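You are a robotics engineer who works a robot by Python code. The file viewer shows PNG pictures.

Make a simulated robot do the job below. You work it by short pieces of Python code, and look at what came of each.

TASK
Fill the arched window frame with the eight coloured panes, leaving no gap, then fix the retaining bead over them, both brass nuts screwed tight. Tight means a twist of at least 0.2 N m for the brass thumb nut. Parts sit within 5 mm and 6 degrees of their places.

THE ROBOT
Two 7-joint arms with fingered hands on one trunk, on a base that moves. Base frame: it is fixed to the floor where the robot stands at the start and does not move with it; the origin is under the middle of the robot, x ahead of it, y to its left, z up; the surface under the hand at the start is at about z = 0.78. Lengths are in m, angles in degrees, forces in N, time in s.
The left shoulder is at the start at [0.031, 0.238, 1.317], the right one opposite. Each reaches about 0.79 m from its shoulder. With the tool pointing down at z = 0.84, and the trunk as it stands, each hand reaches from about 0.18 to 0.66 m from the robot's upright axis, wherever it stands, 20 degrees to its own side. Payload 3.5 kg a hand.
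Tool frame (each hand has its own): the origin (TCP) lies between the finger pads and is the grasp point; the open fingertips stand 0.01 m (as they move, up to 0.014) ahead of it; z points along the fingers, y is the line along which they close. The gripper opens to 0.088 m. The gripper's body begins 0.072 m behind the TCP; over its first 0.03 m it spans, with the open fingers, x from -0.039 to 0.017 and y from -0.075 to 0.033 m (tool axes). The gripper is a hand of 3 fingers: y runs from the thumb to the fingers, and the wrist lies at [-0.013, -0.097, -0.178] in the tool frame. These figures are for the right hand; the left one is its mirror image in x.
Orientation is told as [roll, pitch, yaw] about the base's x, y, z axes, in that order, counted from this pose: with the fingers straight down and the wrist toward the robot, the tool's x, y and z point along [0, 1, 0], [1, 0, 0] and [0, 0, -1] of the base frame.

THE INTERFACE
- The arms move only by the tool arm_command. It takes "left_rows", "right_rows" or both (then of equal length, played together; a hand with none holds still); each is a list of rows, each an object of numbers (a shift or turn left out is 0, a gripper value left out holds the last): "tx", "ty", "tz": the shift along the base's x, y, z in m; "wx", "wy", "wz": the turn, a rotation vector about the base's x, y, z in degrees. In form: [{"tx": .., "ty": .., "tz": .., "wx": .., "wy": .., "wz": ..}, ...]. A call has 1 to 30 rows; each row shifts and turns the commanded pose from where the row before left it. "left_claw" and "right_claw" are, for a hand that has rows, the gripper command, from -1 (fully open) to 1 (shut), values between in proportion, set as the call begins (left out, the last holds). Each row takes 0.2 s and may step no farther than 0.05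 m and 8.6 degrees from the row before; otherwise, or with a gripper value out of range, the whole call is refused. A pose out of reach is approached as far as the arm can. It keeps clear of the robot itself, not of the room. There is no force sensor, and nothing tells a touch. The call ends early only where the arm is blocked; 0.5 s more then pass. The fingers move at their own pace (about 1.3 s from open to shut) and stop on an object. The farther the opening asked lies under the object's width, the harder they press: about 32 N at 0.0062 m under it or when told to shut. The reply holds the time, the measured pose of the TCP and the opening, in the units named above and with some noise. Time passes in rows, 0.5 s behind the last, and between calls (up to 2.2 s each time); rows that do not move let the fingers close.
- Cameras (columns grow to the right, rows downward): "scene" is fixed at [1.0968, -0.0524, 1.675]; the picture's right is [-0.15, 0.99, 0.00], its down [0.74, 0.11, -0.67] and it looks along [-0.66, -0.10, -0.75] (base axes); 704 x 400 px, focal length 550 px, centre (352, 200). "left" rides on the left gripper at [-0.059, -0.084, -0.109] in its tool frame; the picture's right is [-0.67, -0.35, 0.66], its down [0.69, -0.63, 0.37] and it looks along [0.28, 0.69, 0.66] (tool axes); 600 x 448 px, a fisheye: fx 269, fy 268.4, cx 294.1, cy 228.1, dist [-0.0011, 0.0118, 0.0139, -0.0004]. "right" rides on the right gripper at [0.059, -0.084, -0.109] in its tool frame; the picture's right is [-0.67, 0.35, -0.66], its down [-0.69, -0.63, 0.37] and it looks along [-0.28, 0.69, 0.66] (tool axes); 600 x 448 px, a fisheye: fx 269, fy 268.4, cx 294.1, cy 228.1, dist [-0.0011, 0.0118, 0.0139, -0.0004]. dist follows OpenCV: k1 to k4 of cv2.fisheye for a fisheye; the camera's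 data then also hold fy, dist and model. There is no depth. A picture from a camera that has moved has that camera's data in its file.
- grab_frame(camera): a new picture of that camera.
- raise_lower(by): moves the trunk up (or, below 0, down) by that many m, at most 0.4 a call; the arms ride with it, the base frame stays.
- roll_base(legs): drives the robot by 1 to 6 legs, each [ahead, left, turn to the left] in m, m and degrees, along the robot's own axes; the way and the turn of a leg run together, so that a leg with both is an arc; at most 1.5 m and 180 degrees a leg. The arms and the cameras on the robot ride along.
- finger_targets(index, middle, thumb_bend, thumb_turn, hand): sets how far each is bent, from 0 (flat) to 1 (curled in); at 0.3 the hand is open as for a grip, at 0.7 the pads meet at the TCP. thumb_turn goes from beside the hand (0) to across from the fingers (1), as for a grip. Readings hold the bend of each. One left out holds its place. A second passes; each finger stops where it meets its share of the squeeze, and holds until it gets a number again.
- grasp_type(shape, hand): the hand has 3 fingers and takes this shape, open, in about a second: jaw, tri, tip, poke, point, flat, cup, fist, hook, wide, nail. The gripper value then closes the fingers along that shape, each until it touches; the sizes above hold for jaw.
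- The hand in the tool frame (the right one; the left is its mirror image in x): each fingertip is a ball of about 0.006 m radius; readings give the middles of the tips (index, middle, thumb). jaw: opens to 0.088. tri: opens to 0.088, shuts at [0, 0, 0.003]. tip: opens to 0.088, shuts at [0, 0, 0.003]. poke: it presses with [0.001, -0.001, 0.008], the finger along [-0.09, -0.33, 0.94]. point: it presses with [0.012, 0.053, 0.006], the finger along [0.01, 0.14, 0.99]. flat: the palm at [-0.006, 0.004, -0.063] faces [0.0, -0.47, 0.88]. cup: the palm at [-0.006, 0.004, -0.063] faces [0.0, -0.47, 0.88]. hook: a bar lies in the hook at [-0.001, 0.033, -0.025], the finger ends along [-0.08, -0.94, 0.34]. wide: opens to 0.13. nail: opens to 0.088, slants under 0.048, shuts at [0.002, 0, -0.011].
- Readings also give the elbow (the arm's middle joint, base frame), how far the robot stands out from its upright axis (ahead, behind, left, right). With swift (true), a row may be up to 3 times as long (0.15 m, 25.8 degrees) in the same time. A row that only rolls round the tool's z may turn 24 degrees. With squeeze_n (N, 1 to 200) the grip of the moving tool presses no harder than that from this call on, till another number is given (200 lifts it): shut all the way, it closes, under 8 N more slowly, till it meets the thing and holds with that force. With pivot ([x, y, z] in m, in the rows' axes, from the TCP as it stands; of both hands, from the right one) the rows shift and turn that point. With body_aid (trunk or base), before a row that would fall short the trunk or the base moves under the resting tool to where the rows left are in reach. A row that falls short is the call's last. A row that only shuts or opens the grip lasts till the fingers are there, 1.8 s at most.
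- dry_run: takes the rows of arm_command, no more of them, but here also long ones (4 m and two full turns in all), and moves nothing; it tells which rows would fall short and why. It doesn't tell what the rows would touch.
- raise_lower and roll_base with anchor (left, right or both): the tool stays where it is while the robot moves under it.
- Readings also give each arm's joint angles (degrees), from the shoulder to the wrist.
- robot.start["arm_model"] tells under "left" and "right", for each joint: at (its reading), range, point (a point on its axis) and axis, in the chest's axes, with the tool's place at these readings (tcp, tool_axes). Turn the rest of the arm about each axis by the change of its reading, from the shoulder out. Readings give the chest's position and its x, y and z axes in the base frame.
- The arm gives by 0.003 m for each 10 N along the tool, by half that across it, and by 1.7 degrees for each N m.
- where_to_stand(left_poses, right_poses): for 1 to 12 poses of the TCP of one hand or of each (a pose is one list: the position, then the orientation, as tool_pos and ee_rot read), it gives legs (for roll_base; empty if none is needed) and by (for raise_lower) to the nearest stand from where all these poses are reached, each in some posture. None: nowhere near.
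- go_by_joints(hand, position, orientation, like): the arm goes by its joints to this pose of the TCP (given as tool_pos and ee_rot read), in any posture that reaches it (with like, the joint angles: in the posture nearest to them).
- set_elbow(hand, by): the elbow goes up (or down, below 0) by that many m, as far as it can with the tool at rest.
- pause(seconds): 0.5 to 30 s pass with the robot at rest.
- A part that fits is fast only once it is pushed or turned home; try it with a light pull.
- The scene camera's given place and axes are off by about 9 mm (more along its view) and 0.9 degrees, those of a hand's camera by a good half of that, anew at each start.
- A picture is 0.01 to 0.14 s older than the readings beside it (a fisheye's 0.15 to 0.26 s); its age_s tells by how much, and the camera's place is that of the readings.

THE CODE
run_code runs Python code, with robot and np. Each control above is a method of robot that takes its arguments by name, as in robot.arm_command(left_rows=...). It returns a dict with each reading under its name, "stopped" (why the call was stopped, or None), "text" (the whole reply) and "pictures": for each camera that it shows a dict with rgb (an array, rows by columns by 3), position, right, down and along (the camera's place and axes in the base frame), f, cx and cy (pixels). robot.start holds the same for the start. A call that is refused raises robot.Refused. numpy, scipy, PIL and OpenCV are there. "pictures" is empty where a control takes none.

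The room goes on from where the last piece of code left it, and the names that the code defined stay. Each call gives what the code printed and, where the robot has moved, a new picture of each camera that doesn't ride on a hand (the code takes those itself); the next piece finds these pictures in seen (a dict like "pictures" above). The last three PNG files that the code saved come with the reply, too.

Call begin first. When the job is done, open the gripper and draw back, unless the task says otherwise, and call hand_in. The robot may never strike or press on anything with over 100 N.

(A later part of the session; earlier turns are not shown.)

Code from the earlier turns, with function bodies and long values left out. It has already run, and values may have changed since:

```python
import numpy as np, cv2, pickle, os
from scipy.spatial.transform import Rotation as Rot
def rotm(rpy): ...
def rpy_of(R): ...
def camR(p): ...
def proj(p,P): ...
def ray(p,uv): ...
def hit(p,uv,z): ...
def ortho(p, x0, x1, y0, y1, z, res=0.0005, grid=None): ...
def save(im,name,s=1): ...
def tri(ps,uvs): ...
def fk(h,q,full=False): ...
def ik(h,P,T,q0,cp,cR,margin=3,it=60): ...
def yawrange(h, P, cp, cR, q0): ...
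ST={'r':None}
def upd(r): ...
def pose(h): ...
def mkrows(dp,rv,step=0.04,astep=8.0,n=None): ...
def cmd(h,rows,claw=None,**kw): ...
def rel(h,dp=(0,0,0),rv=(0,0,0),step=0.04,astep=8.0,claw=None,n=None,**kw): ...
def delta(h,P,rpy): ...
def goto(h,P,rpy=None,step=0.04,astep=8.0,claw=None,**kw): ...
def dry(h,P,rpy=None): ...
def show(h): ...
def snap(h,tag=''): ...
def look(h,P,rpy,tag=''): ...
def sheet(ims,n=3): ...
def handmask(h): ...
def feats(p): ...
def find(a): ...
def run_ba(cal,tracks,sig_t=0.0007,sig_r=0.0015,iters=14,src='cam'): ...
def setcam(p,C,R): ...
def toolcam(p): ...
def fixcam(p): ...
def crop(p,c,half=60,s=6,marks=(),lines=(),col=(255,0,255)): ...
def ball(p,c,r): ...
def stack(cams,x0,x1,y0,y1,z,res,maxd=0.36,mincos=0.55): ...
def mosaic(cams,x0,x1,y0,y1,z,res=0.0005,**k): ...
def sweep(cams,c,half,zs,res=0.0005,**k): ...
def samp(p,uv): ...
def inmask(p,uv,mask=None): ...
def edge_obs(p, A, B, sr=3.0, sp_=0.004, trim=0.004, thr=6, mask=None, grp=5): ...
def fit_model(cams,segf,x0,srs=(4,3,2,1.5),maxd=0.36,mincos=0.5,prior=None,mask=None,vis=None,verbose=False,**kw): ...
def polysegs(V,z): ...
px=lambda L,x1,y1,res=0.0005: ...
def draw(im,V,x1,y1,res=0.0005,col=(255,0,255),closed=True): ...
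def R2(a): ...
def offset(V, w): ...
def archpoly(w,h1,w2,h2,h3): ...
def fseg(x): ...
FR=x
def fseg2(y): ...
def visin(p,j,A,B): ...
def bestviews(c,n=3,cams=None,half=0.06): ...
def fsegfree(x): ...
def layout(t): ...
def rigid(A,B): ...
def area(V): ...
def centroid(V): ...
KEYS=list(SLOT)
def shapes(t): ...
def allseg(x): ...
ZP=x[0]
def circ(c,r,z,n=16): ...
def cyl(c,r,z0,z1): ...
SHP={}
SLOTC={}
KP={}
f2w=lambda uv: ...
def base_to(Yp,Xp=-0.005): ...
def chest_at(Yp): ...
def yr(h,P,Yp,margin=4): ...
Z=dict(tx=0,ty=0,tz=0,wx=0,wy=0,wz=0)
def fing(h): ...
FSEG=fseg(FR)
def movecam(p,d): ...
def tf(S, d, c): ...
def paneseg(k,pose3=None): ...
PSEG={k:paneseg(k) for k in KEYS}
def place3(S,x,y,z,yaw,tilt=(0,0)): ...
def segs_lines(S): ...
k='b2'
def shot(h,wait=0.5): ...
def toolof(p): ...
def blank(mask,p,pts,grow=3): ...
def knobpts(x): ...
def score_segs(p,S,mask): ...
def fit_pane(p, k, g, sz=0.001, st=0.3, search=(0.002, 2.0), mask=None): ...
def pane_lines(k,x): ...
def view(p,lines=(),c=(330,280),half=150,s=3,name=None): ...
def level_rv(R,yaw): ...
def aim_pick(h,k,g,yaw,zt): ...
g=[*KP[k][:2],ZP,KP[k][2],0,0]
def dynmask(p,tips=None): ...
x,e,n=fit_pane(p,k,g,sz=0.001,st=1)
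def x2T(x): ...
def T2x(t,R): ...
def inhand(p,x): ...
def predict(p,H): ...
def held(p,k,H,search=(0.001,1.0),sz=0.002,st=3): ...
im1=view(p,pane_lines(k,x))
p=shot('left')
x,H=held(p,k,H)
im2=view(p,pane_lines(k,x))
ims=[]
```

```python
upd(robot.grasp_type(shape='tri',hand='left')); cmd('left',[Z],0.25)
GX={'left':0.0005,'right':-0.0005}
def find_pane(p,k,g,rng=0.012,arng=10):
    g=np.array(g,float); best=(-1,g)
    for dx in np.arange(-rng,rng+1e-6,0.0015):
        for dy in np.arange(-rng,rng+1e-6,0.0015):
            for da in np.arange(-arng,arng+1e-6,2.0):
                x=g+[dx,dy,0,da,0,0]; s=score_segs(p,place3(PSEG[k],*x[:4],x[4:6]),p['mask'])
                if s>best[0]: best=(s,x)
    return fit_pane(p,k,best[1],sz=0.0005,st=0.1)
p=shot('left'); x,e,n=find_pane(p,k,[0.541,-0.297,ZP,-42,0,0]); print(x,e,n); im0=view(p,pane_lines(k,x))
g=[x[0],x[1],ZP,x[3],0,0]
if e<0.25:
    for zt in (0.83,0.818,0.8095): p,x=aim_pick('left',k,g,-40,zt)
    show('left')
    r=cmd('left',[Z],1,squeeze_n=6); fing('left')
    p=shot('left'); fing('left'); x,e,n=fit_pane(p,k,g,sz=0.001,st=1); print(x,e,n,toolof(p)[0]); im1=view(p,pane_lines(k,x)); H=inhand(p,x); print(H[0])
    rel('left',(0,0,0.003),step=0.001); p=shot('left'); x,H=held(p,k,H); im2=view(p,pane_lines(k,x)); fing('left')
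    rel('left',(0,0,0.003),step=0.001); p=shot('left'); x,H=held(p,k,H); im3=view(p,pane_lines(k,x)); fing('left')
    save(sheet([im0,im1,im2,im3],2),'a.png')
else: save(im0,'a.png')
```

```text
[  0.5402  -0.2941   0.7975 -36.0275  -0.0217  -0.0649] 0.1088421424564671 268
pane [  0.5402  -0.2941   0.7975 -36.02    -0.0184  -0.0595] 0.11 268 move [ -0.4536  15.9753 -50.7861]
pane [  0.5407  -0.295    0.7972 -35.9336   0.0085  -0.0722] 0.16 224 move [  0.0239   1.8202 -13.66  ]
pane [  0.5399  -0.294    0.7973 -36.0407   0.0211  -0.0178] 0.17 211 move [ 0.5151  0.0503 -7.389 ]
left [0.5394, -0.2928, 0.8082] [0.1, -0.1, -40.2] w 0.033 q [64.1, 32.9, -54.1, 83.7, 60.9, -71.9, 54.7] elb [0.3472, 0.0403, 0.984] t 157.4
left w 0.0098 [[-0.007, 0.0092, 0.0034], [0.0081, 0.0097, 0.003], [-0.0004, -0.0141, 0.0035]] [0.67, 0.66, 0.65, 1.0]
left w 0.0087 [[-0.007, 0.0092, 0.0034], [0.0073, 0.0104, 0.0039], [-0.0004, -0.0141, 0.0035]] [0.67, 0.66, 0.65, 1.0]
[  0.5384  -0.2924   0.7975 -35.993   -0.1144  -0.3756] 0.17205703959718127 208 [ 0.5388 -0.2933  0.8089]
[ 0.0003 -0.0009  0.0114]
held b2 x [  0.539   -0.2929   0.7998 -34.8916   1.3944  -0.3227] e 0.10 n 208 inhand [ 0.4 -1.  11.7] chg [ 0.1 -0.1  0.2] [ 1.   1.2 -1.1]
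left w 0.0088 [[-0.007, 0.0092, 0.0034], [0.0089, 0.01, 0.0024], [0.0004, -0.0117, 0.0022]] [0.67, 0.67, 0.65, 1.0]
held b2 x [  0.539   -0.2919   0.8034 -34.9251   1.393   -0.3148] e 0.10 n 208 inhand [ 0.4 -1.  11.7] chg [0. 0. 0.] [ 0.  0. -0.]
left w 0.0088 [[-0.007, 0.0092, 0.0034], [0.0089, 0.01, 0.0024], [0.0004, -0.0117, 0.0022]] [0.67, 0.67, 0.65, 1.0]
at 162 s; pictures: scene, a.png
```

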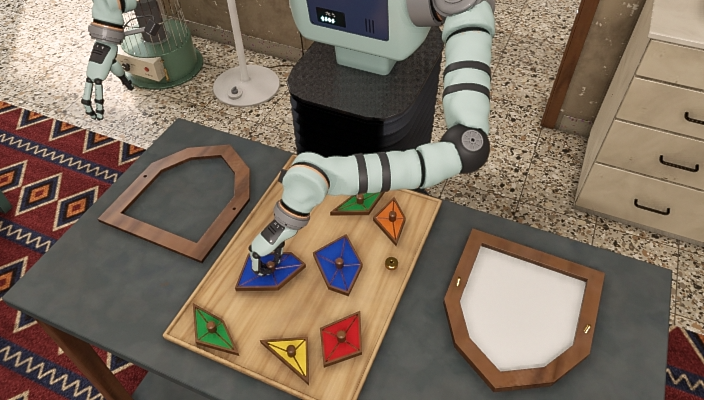

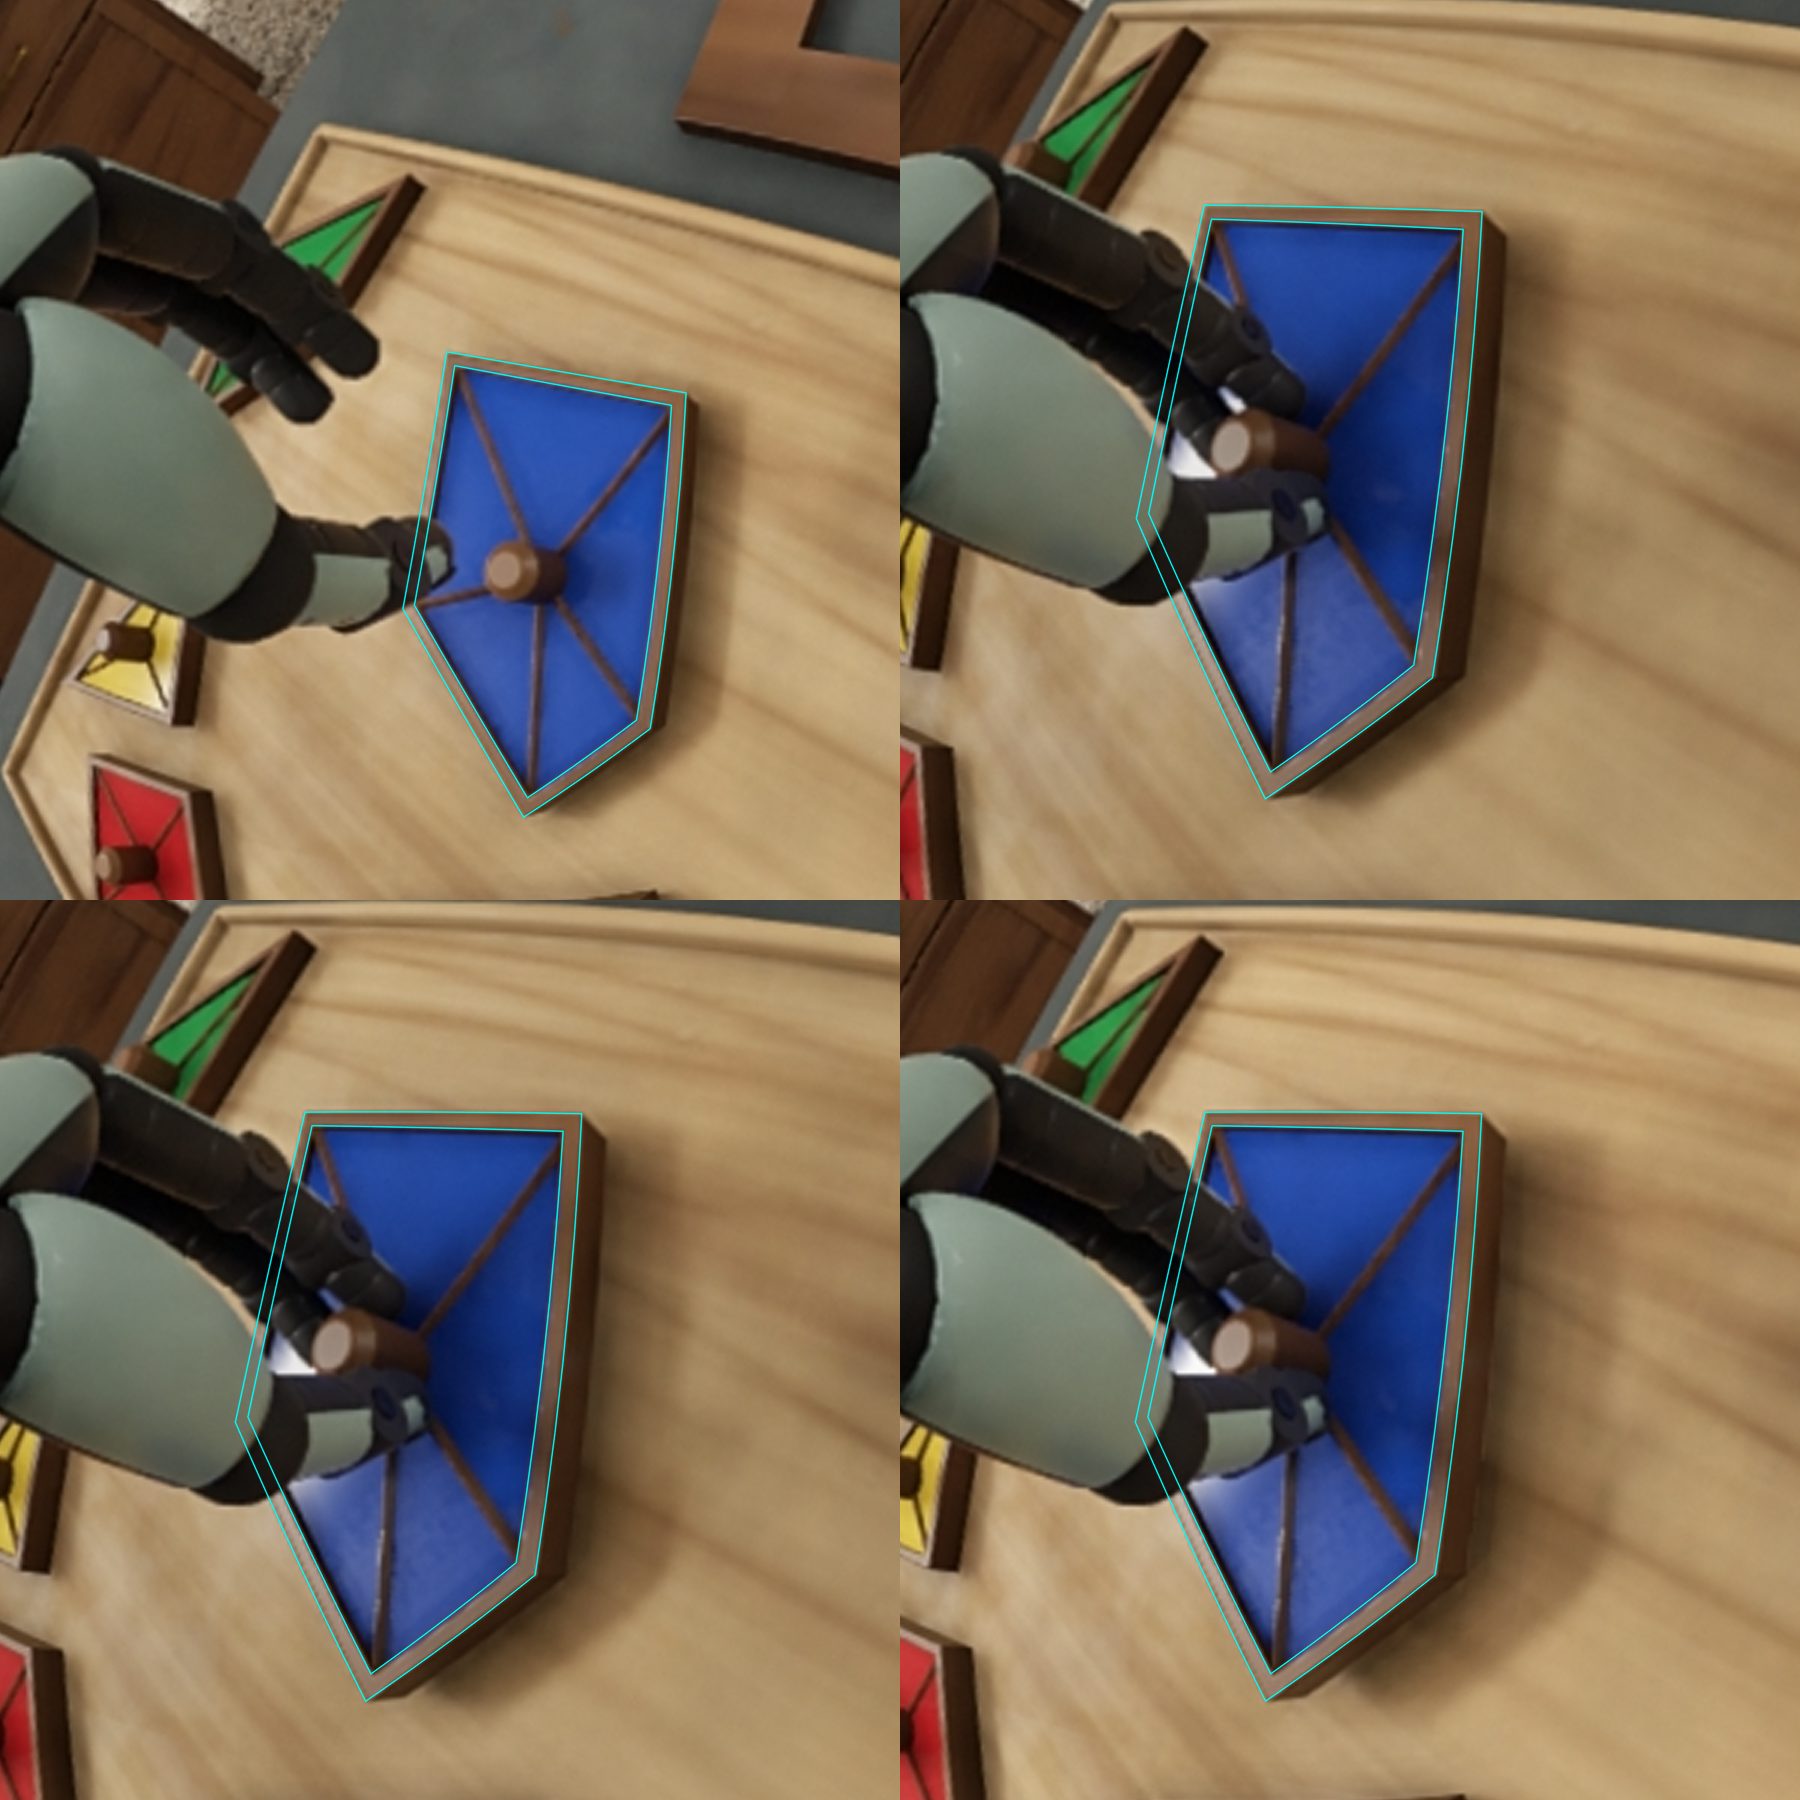

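```python
p=shot('left',5); x,H=held(p,k,H)
rel('left',(0,0,0.045),step=0.009); p=shot('left'); x,H=held(p,k,H)
U0=0.0011  # layout origin inside the frame
def slot_pose(k,off=(0,0),dyaw=0):
    return np.r_[f2w(SLOTC[k]+[U0,0]+np.array(off)),FR[2]+dyaw]
def tool_for(H,xy,z,yaw):
    t,R=x2T([xy[0],xy[1],z,yaw,0,0]); tR=R@H[1].T; return t-tR@H[0],tR
sp_=slot_pose(k); tp,tR=tool_for(H,sp_[:2],0.85,sp_[2]); print(tp,rpy_of(tR))
print(dry('left',tp,rpy_of(tR)))
```

```text
held b2 x [  0.5391  -0.2923   0.8033 -34.3254   1.4283  -0.589 ] e 0.12 n 208 inhand [ 0.2 -0.7 11.7] chg [-0.2  0.3  0. ] [-0.2  0.2 -0.6]
held b2 x [  0.5407  -0.2941   0.8475 -35.0695   3.1802   0.4245] e 0.23 n 208 inhand [ 0.1 -0.4 11.7] chg [-0.1  0.3 -0. ] [1.9 0.7 0.8]
[0.507  0.2485 0.8617] [ -1.991   -2.4415 -20.93  ]
every row is in reach
left fingertips at the last pose, as now bent (base frame): [[0.512, 0.239, 0.857], [0.517, 0.254, 0.858], [0.493, 0.253, 0.858]]
at 169 s; pictures: scene
```

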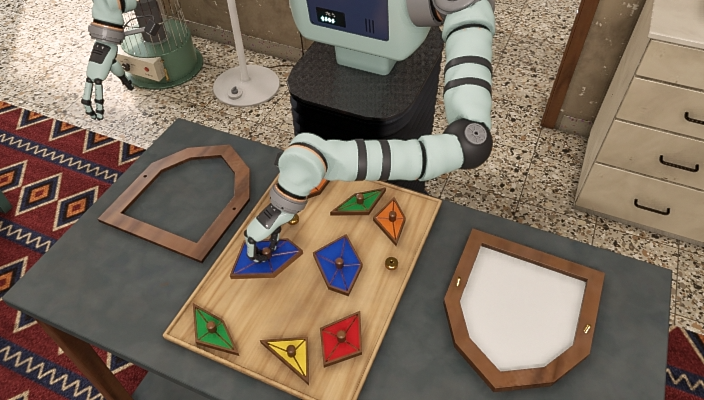

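```python
goto('left',tp,rpy_of(tR),step=0.022); show('left'); fing('left')
PLACED={}
def pane_solid(k,x,grow=0.0):
    V=offset(SHP[k],-grow); t,R=x2T(x)
    return np.vstack([np.c_[V,np.zeros(len(V))],np.c_[V,np.full(len(V),-0.012)]])@R.T+t
def register(p,hide=(),extra=True):
    # correct the camera pose on the frame's edges
    m=p['mask']
    for pts in hide: m=blank(m,p,pts,4)
    for kk,xx in PLACED.items(): m=blank(m,p,knobpts(xx),2)
    S=FSEG if not PLACED else FSEG
    c=np.array(p['position'])
    def vis(q,j,A,B):
        if j<7: return not any(j in WALLS[kk] for kk in PLACED)
        return True
    x,e,n=fit_model([p],lambda d:tf(S,d,c),np.zeros(6),srs=(5,3,2,1.5),mask=m,mincos=0.2,maxd=0.4,sp_=0.003,vis=vis,prior=lambda d:np.r_[d[:3]/0.0015,d[3:]/0.0015])
    Rd=Rot.from_rotvec(x[3:]).as_matrix()
    q=setcam(p,c-Rd.T@x[:3],Rd.T@camR(p))
    print('reg',np.round(x[:3]*1000,1),np.round(np.degrees(x[3:]),2),'e %.2f n %d'%(e,n))
    return q
WALLS=dict(b2=(0,6),b1=(5,6),yel=(6,),g1=(0,1),g2=(4,5),o1=(2,),o2=(3,),red=())
def observe(h,k,H,wait=0.5,**kw):
    p=shot(h,wait); x0=predict(p,H)
    p=register(p,[pane_solid(k,x0,0.003)])
    x,H2=held(p,k,H,**kw); return p,x,H2
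def frame_lines(): return segs_lines(FSEG)
p,x,H=observe('left',k,H,search=(0.002,3))
print('err',(x[:2]-sp_[:2])*1000,x[3]-sp_[2])
view(p,pane_lines(k,x)+frame_lines(),c=(370,250),half=200,s=3,name='a.png')
```

```text
left [0.5063, 0.2517, 0.8591] [-2.0, -2.0, -20.5] w 0.0099 q [-1.5, 107.6, -25.4, 89.8, 152.6, -23.5, -38.9] elb [0.1727, 0.2975, 1.1887] t 175.2
left w 0.0099 [[-0.0067, 0.0092, 0.004], [0.0089, 0.01, 0.0024], [-0.001, -0.0114, 0.0015]] [0.66, 0.66, 0.64, 1.0]
reg [ 0.8  0.6 -0.2] [-0.06  0.03 -0.04] e 0.11 n 399
held b2 x [  0.5051   0.2522   0.8477 -14.5614   0.6624   1.8944] e 0.21 n 206 inhand [ 0.7 -1.1 12. ] chg [ 0.6 -0.7  0.3] [ 1.6 -0.  -0.9]
err [-1.8962  3.9987] 1.3072947555945493
at 176 s; pictures: scene, a.png
```

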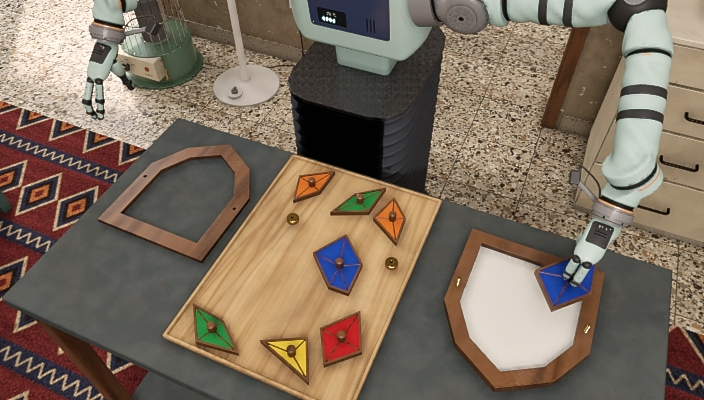

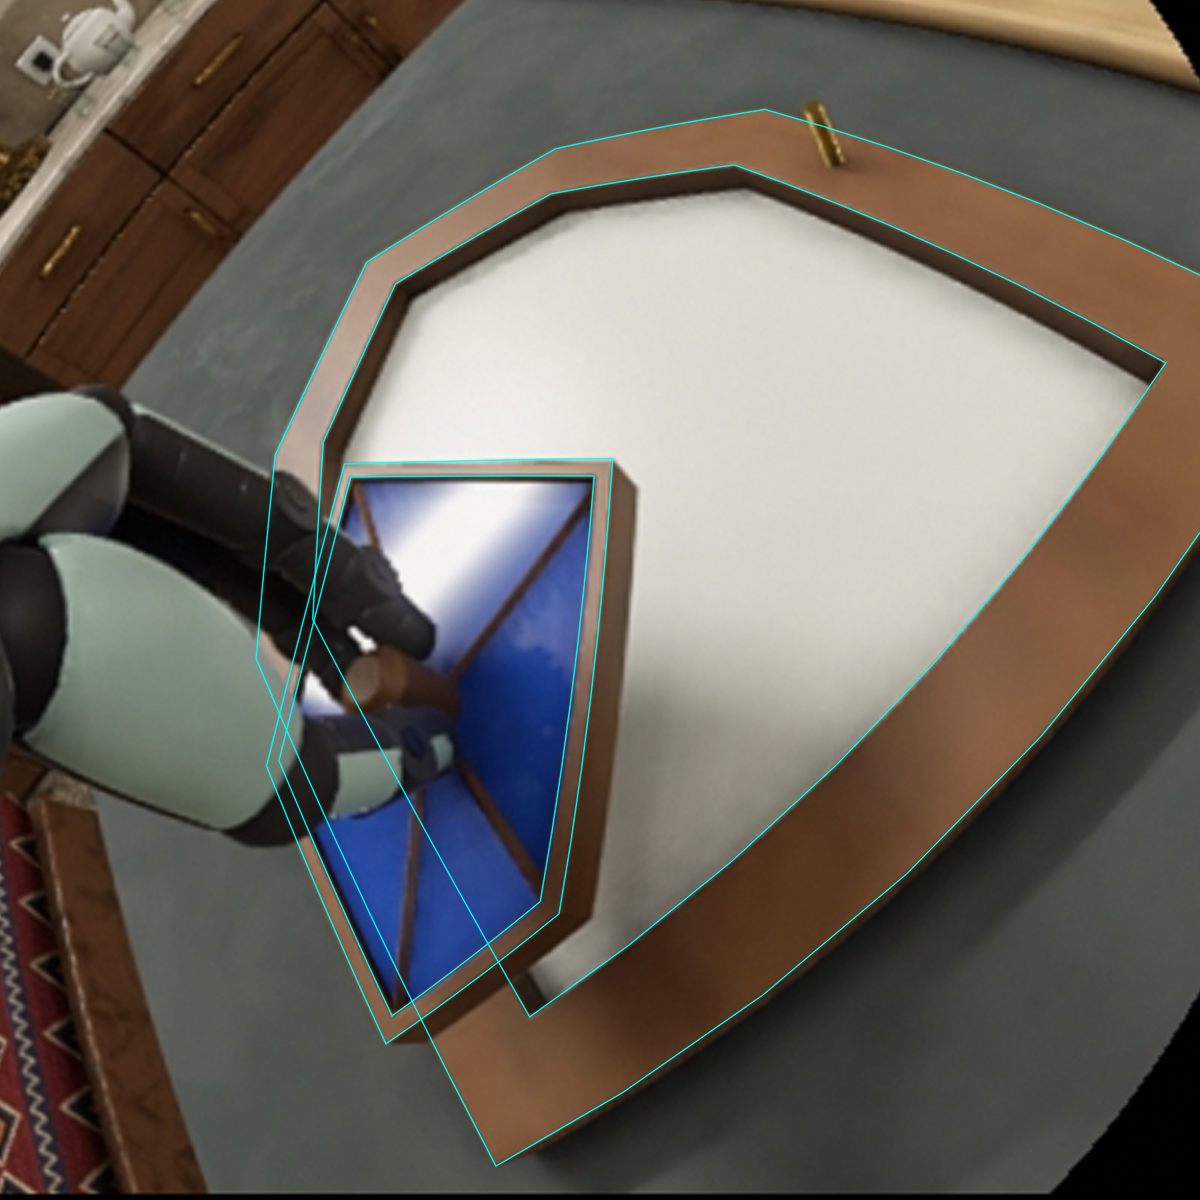

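```python
def serr(k,x):
    d=(x[:2]-slot_pose(k)[:2])@R2(FR[2]); return 'slot err u,v mm %s z %.4f yaw %.2f tilt %s'%(np.round(d*1000,2),x[2],(x[3]-FR[2]+180)%360-180,np.round(x[4:6],2))
def move_pane(h,p,x,H,tgt,z,step=0.008,level=1.0):
    tp0,tR0=toolof(p)
    t,R=x2T([tgt[0],tgt[1],z,tgt[2],x[4]*(1-level),x[5]*(1-level)]); tR=R@H[1].T; tp=t-tR@H[0]
    rv=Rot.from_matrix(tR@tR0.T).as_rotvec(degrees=True)
    print('   move',np.round((tp-tp0)*1000,1),np.round(rv,2))
    return rel(h,tp-tp0,rv,step=step,astep=3)
for z in (0.822,0.813,0.813):
    move_pane('left',p,x,H,slot_pose(k,(0.002,-0.002)),z); p,x,H=observe('left',k,H); print(serr(k,x))
view(p,pane_lines(k,x)+frame_lines(),c=(370,280),half=160,s=4,name='a.png'); show('left')
```

```text
move [  2.9  -6.3 -25.7] [-0.68 -1.89 -1.31]
reg [ 0.7  1.3 -1.2] [-0.15 -0.04 -0.03] e 0.13 n 399
held b2 x [  0.507    0.2424   0.8232 -16.2994  -0.0211  -0.2281] e 0.23 n 205 inhand [ 0.8 -1.1 12.2] chg [0.  0.1 0.2] [-0.1 -0.1  0.3]
slot err u,v mm [ 1.58 -5.6 ] z 0.8232 yaw -0.43 tilt [-0.02 -0.23]
   move [  1.4   3.3 -10.2] [0.02 0.23 0.43]
reg [ 1.2  0.  -0.7] [-0.03 -0.01 -0.02] e 0.13 n 378
held b2 x [  0.5084   0.2452   0.8135 -15.7894  -0.1642  -0.0641] e 0.22 n 206 inhand [ 0.8 -1.1 12.2] chg [-0. -0.  0.] [ 0.  -0.1  0. ]
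slot err u,v mm [ 2.19 -2.53] z 0.8135 yaw 0.08 tilt [-0.16 -0.06]
   move [-0.   0.5 -0.5] [ 0.16  0.06 -0.08]
reg [0.4 0.3 0. ] [-0.08 -0.01 -0.07] e 0.12 n 378
held b2 x [  0.5083   0.2469   0.8133 -15.7892  -0.1762  -0.0812] e 0.23 n 206 inhand [ 0.8 -1.1 12.2] chg [ 0. -0.  0.] [-0.  0.  0.]
slot err u,v mm [ 1.65 -0.86] z 0.8133 yaw 0.08 tilt [-0.18 -0.08]
left [0.5088, 0.2463, 0.8247] [-2.0, -4.1, -21.4] w 0.0092 q [2.2, 100.1, -27.7, 88.0, 145.2, -21.7, -39.1] elb [0.1729, 0.304, 1.1488] t 179.7
at 180 s; pictures: scene, a.png
```

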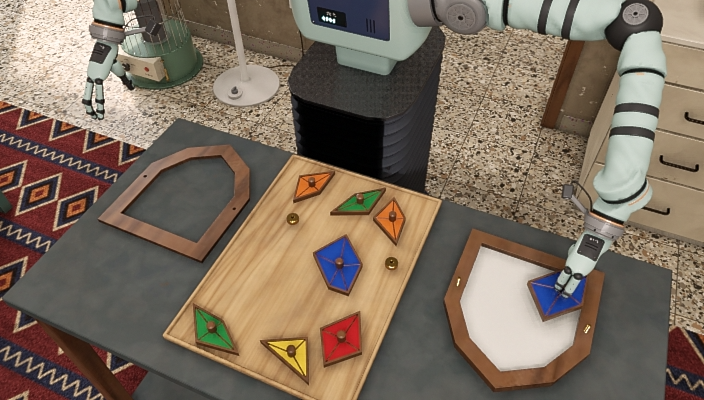

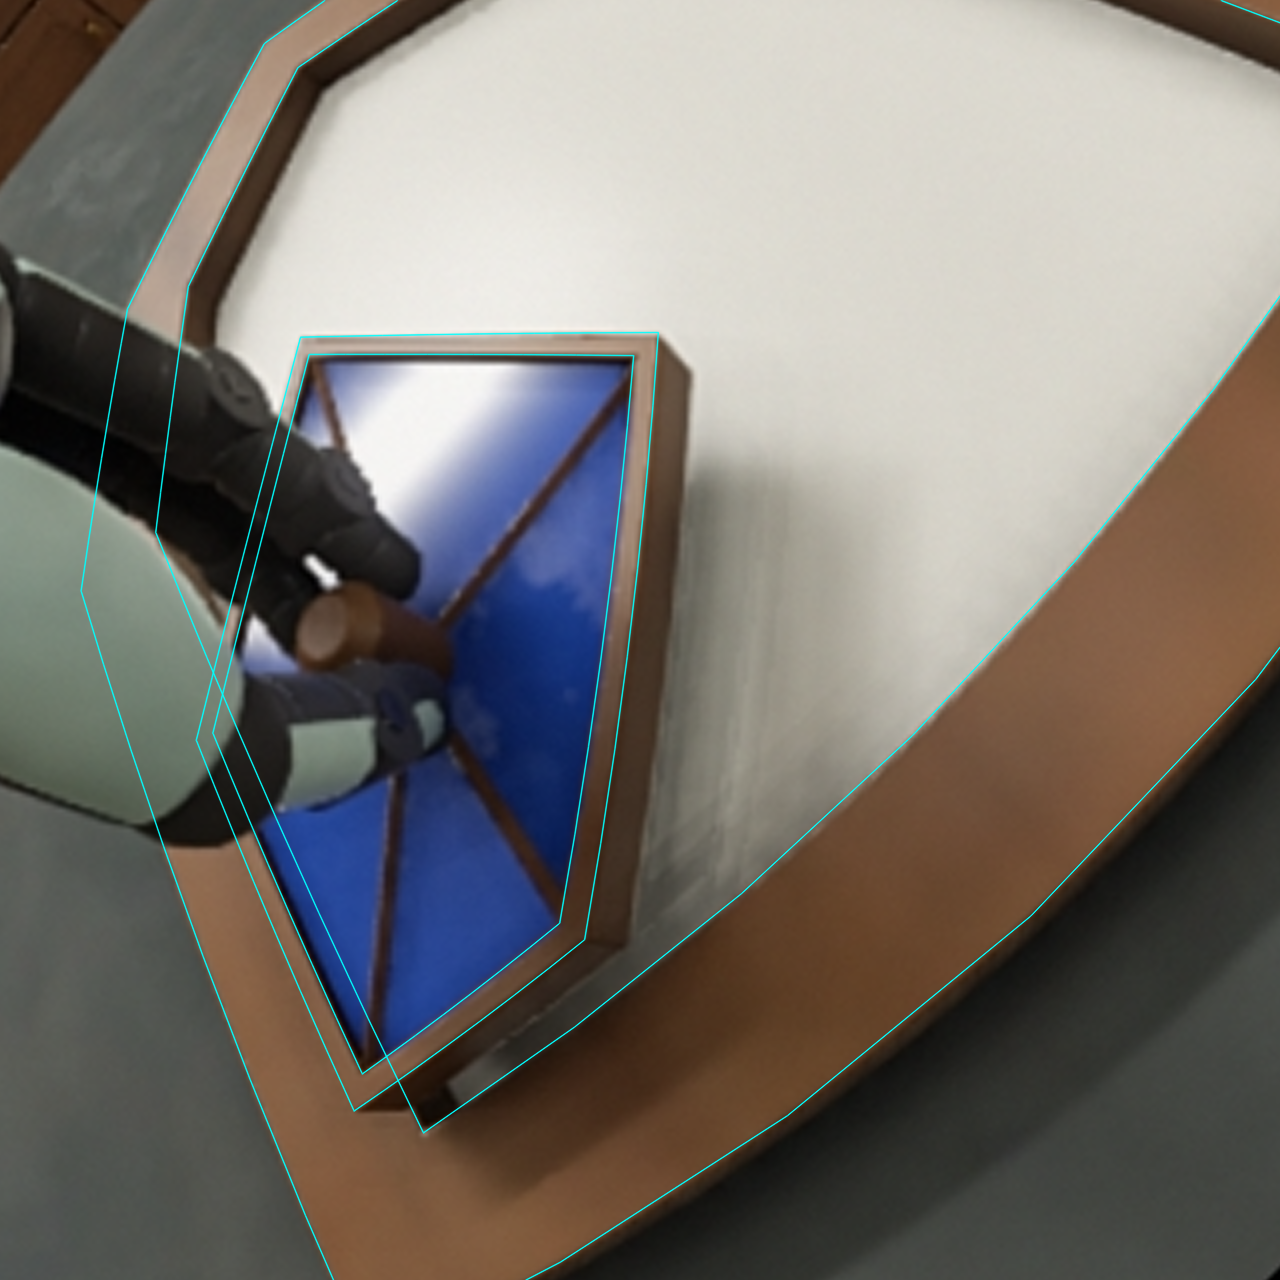

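```python
for z,off in ((0.805,(0.002,-0.002)),(0.7985,(0.001,-0.001)),(0.7975,(-0.0012,0.0012))):
    move_pane('left',p,x,H,slot_pose(k,off),z,step=0.003); p,x,H=observe('left',k,H); print(serr(k,x))
view(p,pane_lines(k,x)+frame_lines(),c=(370,280),half=160,s=4,name='a.png'); show('left')
```

```text
move [ 0.  -1.2 -8.3] [ 0.18  0.08 -0.08]
reg [ 0.1  0.6 -0.4] [-0.08 -0.01 -0.04] e 0.13 n 371
held b2 x [  0.5082   0.2456   0.8061 -15.8061  -0.1474  -0.0451] e 0.22 n 207 inhand [ 0.7 -1.1 12.2] chg [-0. -0. -0.] [0. 0. 0.]
slot err u,v mm [ 1.94 -2.17] z 0.8061 yaw 0.06 tilt [-0.15 -0.05]
   move [-0.6  1.4 -7.6] [ 0.15  0.05 -0.06]
reg [ 0.4  1.1 -0.2] [-0.07 -0.03 -0.06] e 0.14 n 372
held b2 x [  0.507    0.2475   0.7977 -16.1032  -0.0296   0.1846] e 0.19 n 207 inhand [ 0.6 -1.2 12. ] chg [-0.1 -0.1 -0.2] [-0.1 -0.2 -0.1]
slot err u,v mm [ 0.25 -0.65] z 0.7977 yaw -0.23 tilt [-0.03  0.18]
   move [-0.9  2.2 -0.2] [ 0.03 -0.18  0.23]
reg [ 0.8  0.1 -0.3] [-0.09 -0.04 -0.1 ] e 0.14 n 374
held b2 x [  0.5057   0.2493   0.7978 -16.1882  -0.4061  -0.0222] e 0.26 n 208 inhand [ 0.6 -1.4 11.8] chg [-0.  -0.2 -0.3] [-0.3 -0.3  0.1]
slot err u,v mm [-1.57  0.72] z 0.7978 yaw -0.32 tilt [-0.41 -0.02]
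left [0.5064, 0.248, 0.8093] [-1.8, -3.8, -21.8] w 0.0091 q [3.2, 97.5, -28.8, 86.6, 142.8, -21.9, -39.3] elb [0.1696, 0.3062, 1.1327] t 183.6
at 184 s; pictures: scene, a.png
```

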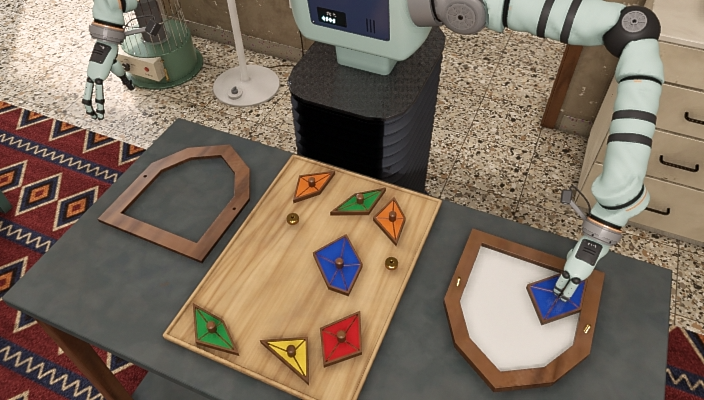

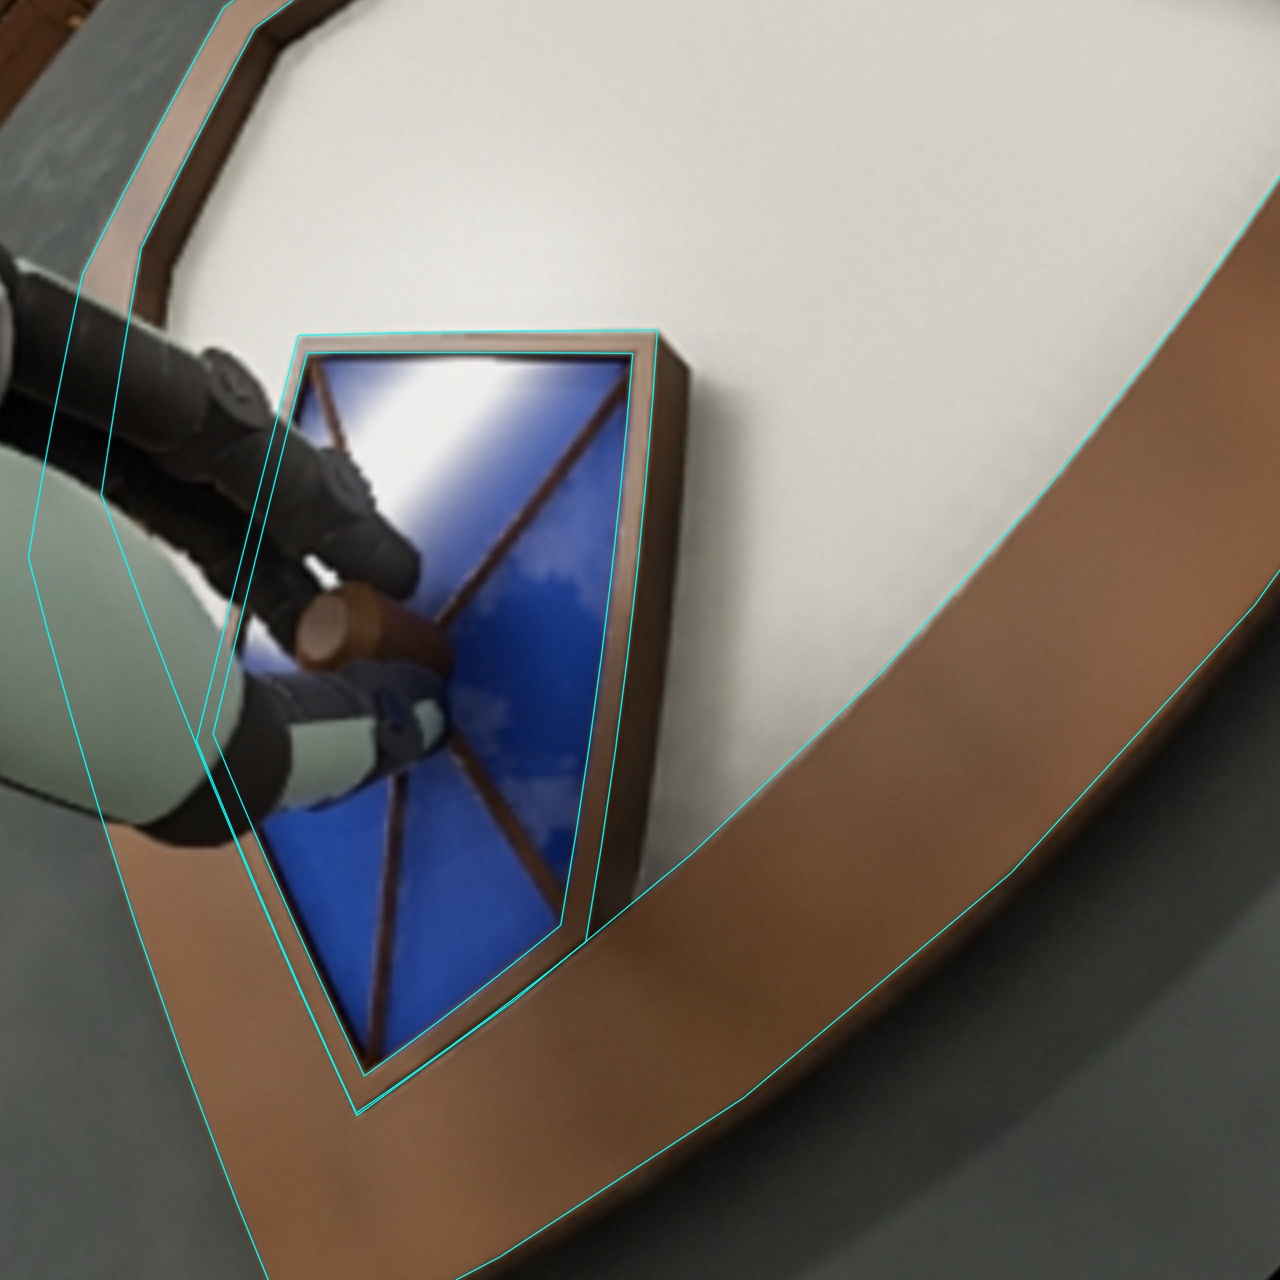

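```python
move_pane('left',p,x,H,slot_pose(k,(-0.0022,0.002)),0.7973,step=0.003); p,x,H=observe('left',k,H); print(serr(k,x))
im1=view(p,c=(330,300),half=130,s=3)
cmd('left',[Z],0.3); fing('left')
p=shot('left'); p=register(p,[pane_solid(k,x,0.002)]); x,e,n=fit_pane(p,k,np.r_[x[:2],0.797,x[3],0,0],sz=0.0005,st=0.2); print(serr(k,x),e,n)
im2=view(p,c=(330,300),half=130,s=3)
rel('left',(0,0,0.05),step=0.01)
p=shot('left'); p=register(p,[pane_solid(k,x,0.002)]); x,e,n=fit_pane(p,k,np.r_[x[:2],0.797,x[3],0,0],sz=0.0005,st=0.2); print(serr(k,x),e,n)
PLACED[k]=x
save(np.hstack([im1,im2]),'a.png'); view(p,c=(400,300),half=130,s=4,name='b.png')
```

```text
move [-0.2  1.3 -0.5] [0.41 0.02 0.32]
reg [0.2 0.8 0.1] [-0.03 -0.09 -0.14] e 0.13 n 376
held b2 x [  0.5055   0.2496   0.7978 -16.1916  -0.9235   0.2766] e 0.24 n 210 inhand [-0.4 -1.5 11.9] chg [-1.1 -0.1  0.2] [ 0.2 -1.2  0.4]
slot err u,v mm [-1.81  0.92] z 0.7978 yaw -0.32 tilt [-0.92  0.28]
left w 0.0305 [[-0.0081, 0.0215, 0.003], [0.0075, 0.0211, 0.003], [0.0012, -0.0222, 0.0019]] [0.56, 0.56, 0.56, 1.0]
reg [0.2 0.2 0.6] [-0.08 -0.02 -0.16] e 0.12 n 375
slot err u,v mm [-1.42  0.89] z 0.7970 yaw -0.36 tilt [-0.96  0.07] 0.266606147817428 205
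reg [ 0.   0.8 -1.1] [-0.1   0.02 -0.11] e 0.11 n 405
slot err u,v mm [-1.24  0.85] z 0.7971 yaw -0.33 tilt [-0.83 -0.38] 0.2177818369830355 269
at 189 s; pictures: scene, a.png, b.png
```

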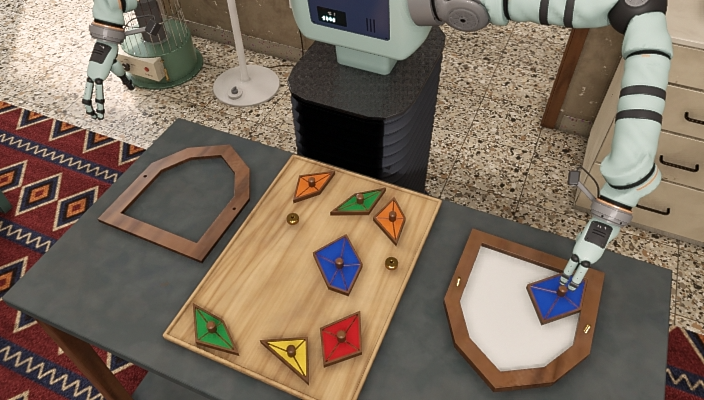

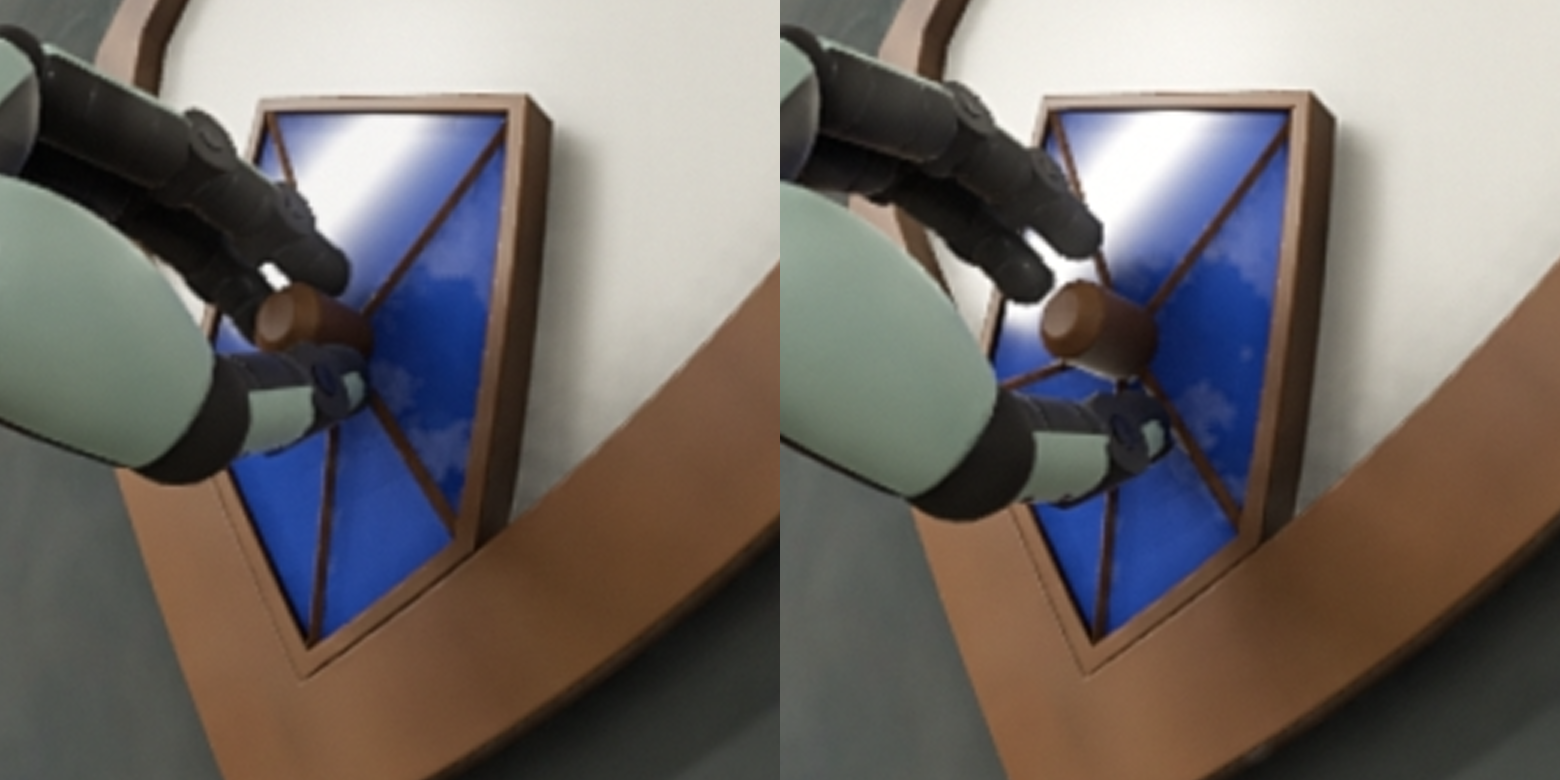

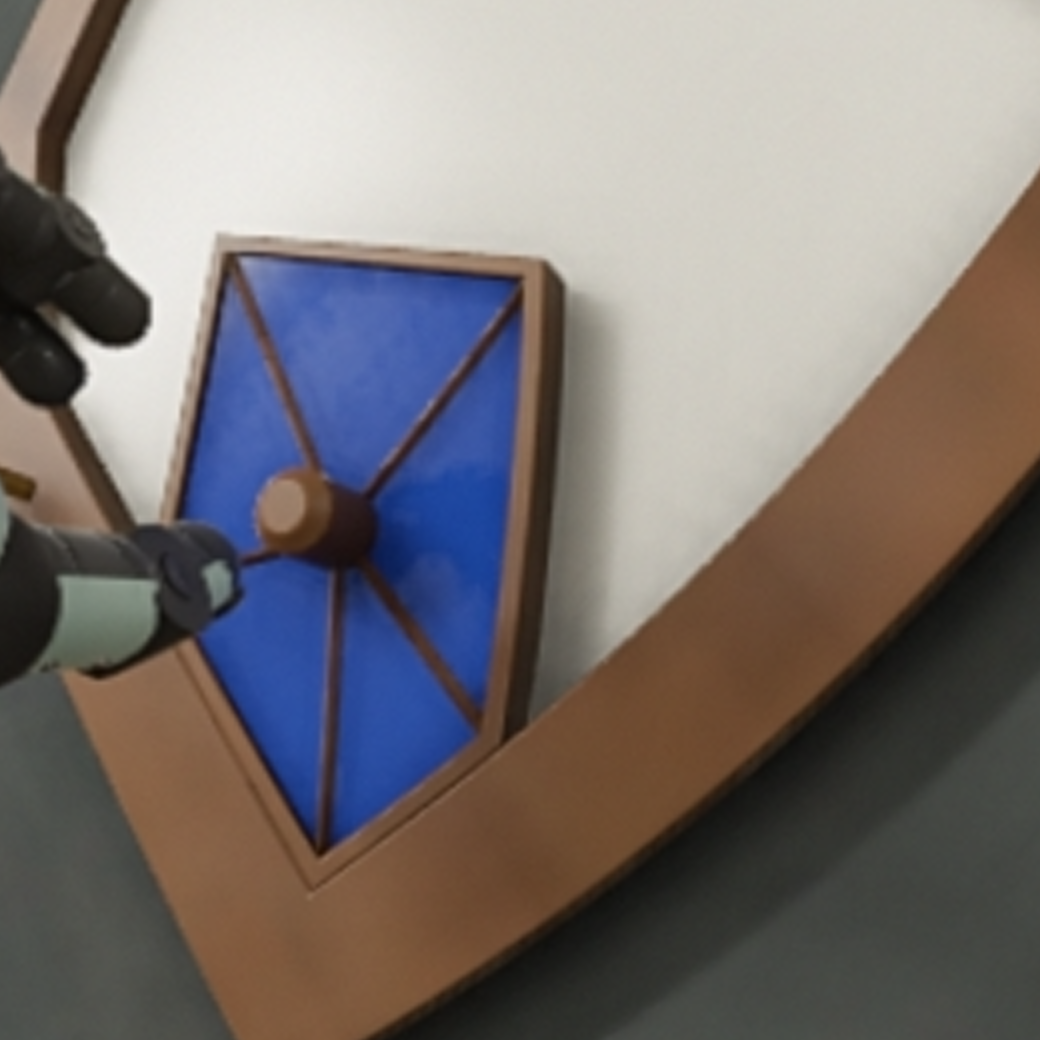

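```python
PLACED[k][4:]=0
CUR={kk:np.r_[KP[kk][:2],ZP,KP[kk][2],0,0] for kk in KEYS}
ZT=0.868
def yawof(h): return ST['r'][h+'_ee_rot'][2]
def travel(h,xy,yaw,z=ZT,step=0.035,astep=7,R=None):
    # yaw is taken as an unwrapped number
    p0,R0_=pose(h); y0=rpy_of(R0_)[2]
    Rt=rotm([0,0,yaw]) if R is None else R
    dy=yaw-y0
    dp=np.r_[xy,z]-p0; n=max(1,int(np.ceil(np.linalg.norm(dp)/step)),int(np.ceil(abs(dy)/astep)))
    Rz=Rot.from_euler('z',dy,degrees=True); rem=Rot.from_matrix(Rt@(Rz.as_matrix()@R0_).T).as_rotvec()
    Rs=[Rot.from_rotvec(rem*i/n)*Rot.from_euler('z',dy*i/n,degrees=True) for i in range(n+1)]
    rows=[]
    for i in range(n):
        w=(Rs[i+1]*Rs[i].inv()).as_rotvec(degrees=True); rows+=mkrows(dp/n,w,n=1)
    chk=rows if n<=30 else mkrows(dp,[0,0,dy],n=30)
    t=robot.dry_run(**{h+'_rows':chk})['text']
    if not t.startswith('every row'): print('NOT IN REACH',t[:600]); return False
    r=cmd(h,rows); return not r['stopped']
def pick(h,k,yaw,sq=6,zg=0.8093):
    g=CUR[k].copy()
    if not travel(h,g[:2],yaw): return None
    cmd(h,[Z],0.25); show(h)
    for zt in (0.832,0.818,zg):
        p=shot(h); x,e,n=fit_pane(p,k,g,sz=0.0005,st=0.1,search=(0.003,2)); tp,tR=toolof(p)
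        tgt=np.r_[x[:2]-(rotm([0,0,yaw])@[GX[h],-0.0007,0])[:2],zt+(x[2]-g[2])]
        print('pane',x[:4],round(e,2),n,'move',np.round((tgt-tp)*1000,1))
        if e>0.3 or np.linalg.norm(x[:2]-g[:2])>0.004: view(p,pane_lines(k,x),name='a.png'); print('bad fit'); return None
        r=rel(h,tgt-tp,level_rv(tR,yaw),step=0.01)
        if r['stopped']: return None
    p=shot(h); x,e,n=fit_pane(p,k,g,sz=0.0005,st=0.1); H=inhand(p,x); print('before close',np.round(H[0]*1000,1))
    d=H[0]-[GX[h],-0.0007,zg-ZP]
    if np.abs(d).max()>0.0012:
        rel(h,toolof(p)[1]@d); p=shot(h); x,e,n=fit_pane(p,k,g,sz=0.0005,st=0.1); H=inhand(p,x); print('before close',np.round(H[0]*1000,1))
    cmd(h,[Z],1,squeeze_n=sq); p=shot(h); fing(h); x,H=held(p,k,H,search=(0.002,3)); im1=view(p,pane_lines(k,x))
    rel(h,(0,0,0.005),step=0.0015); p=shot(h); x,H=held(p,k,H,search=(0.001,2))
    if ST['r'][h+'_gripper_width']<0.004: print('LOST'); return None
    rel(h,(0,0,ZT-0.8143),step=0.008); p=shot(h); x,H=held(p,k,H,search=(0.001,2)); fing(h)
    save(np.hstack([im1,view(p,pane_lines(k,x))]),'a.png')
    if ST['r'][h+'_gripper_width']<0.004: print('LOST'); return None
    return H
travel('left',(0.50,0.10),-14,z=0.88); base_to(-0.28)
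k='yel'; H=pick('left',k,-10); show('left')
```

```text
base [-0.0735, -0.2671, -14.1] table frame [-0.0052 -0.277 ]
left [0.6985, -0.2176, 0.8657] [0.1, 0.3, -10.1] w 0.0329 q [74.0, 34.7, -42.2, 47.2, 63.9, -70.0, 47.8] elb [0.349, -0.045, 1.0423] t 195.9
pane [  0.6981  -0.2179   0.7973 147.9003] 0.09 183 move [  0.   -1.3 -36.9]
pane [  0.6966  -0.2176   0.7982 148.3067] 0.14 158 move [ -2.2  -1.  -10.4]
pane [  0.6974  -0.2174   0.7968 148.0063] 0.12 145 move [ -0.1  -0.2 -10.1]
before close [ 1.6 -1.9 12.3]
left w 0.0062 [[-0.0066, 0.0054, 0.0043], [0.0079, 0.0102, 0.0025], [0.0007, -0.0138, 0.0032]] [0.69, 0.66, 0.64, 1.0]
held yel x [  0.6975  -0.2167   0.7968 149.4388   1.9655   3.4686] e 0.12 n 128 inhand [ 1.9 -3.  12.9] chg [ 0.3 -1.1  0.6] [ 3.7  1.4 -1.4]
held yel x [  0.6956  -0.2154   0.7998 148.4181   1.5342   4.1226] e 0.14 n 128 inhand [ 1.9 -2.8 13.3] chg [-0.   0.2  0.5] [ 0.6 -0.6  1. ]
held yel x [  0.698   -0.2152   0.8552 152.4771   0.8666   3.2102] e 0.21 n 128 inhand [ 2.5 -2.  13.7] chg [0.6 0.8 0.3] [-1.1 -0.3 -4.1]
left w 0.0065 [[-0.0079, 0.0064, 0.0041], [0.0077, 0.0101, 0.0027], [0.0006, -0.0125, 0.0016]] [0.69, 0.66, 0.64, 1.0]
left [0.7005, -0.2185, 0.8686] [0.3, 0.4, -10.2] w 0.0065 q [74.1, 34.0, -40.8, 46.6, 63.2, -70.8, 47.2] elb [0.3562, -0.0491, 1.0415] t 206.8
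at 207 s; pictures: scene, a.png
```

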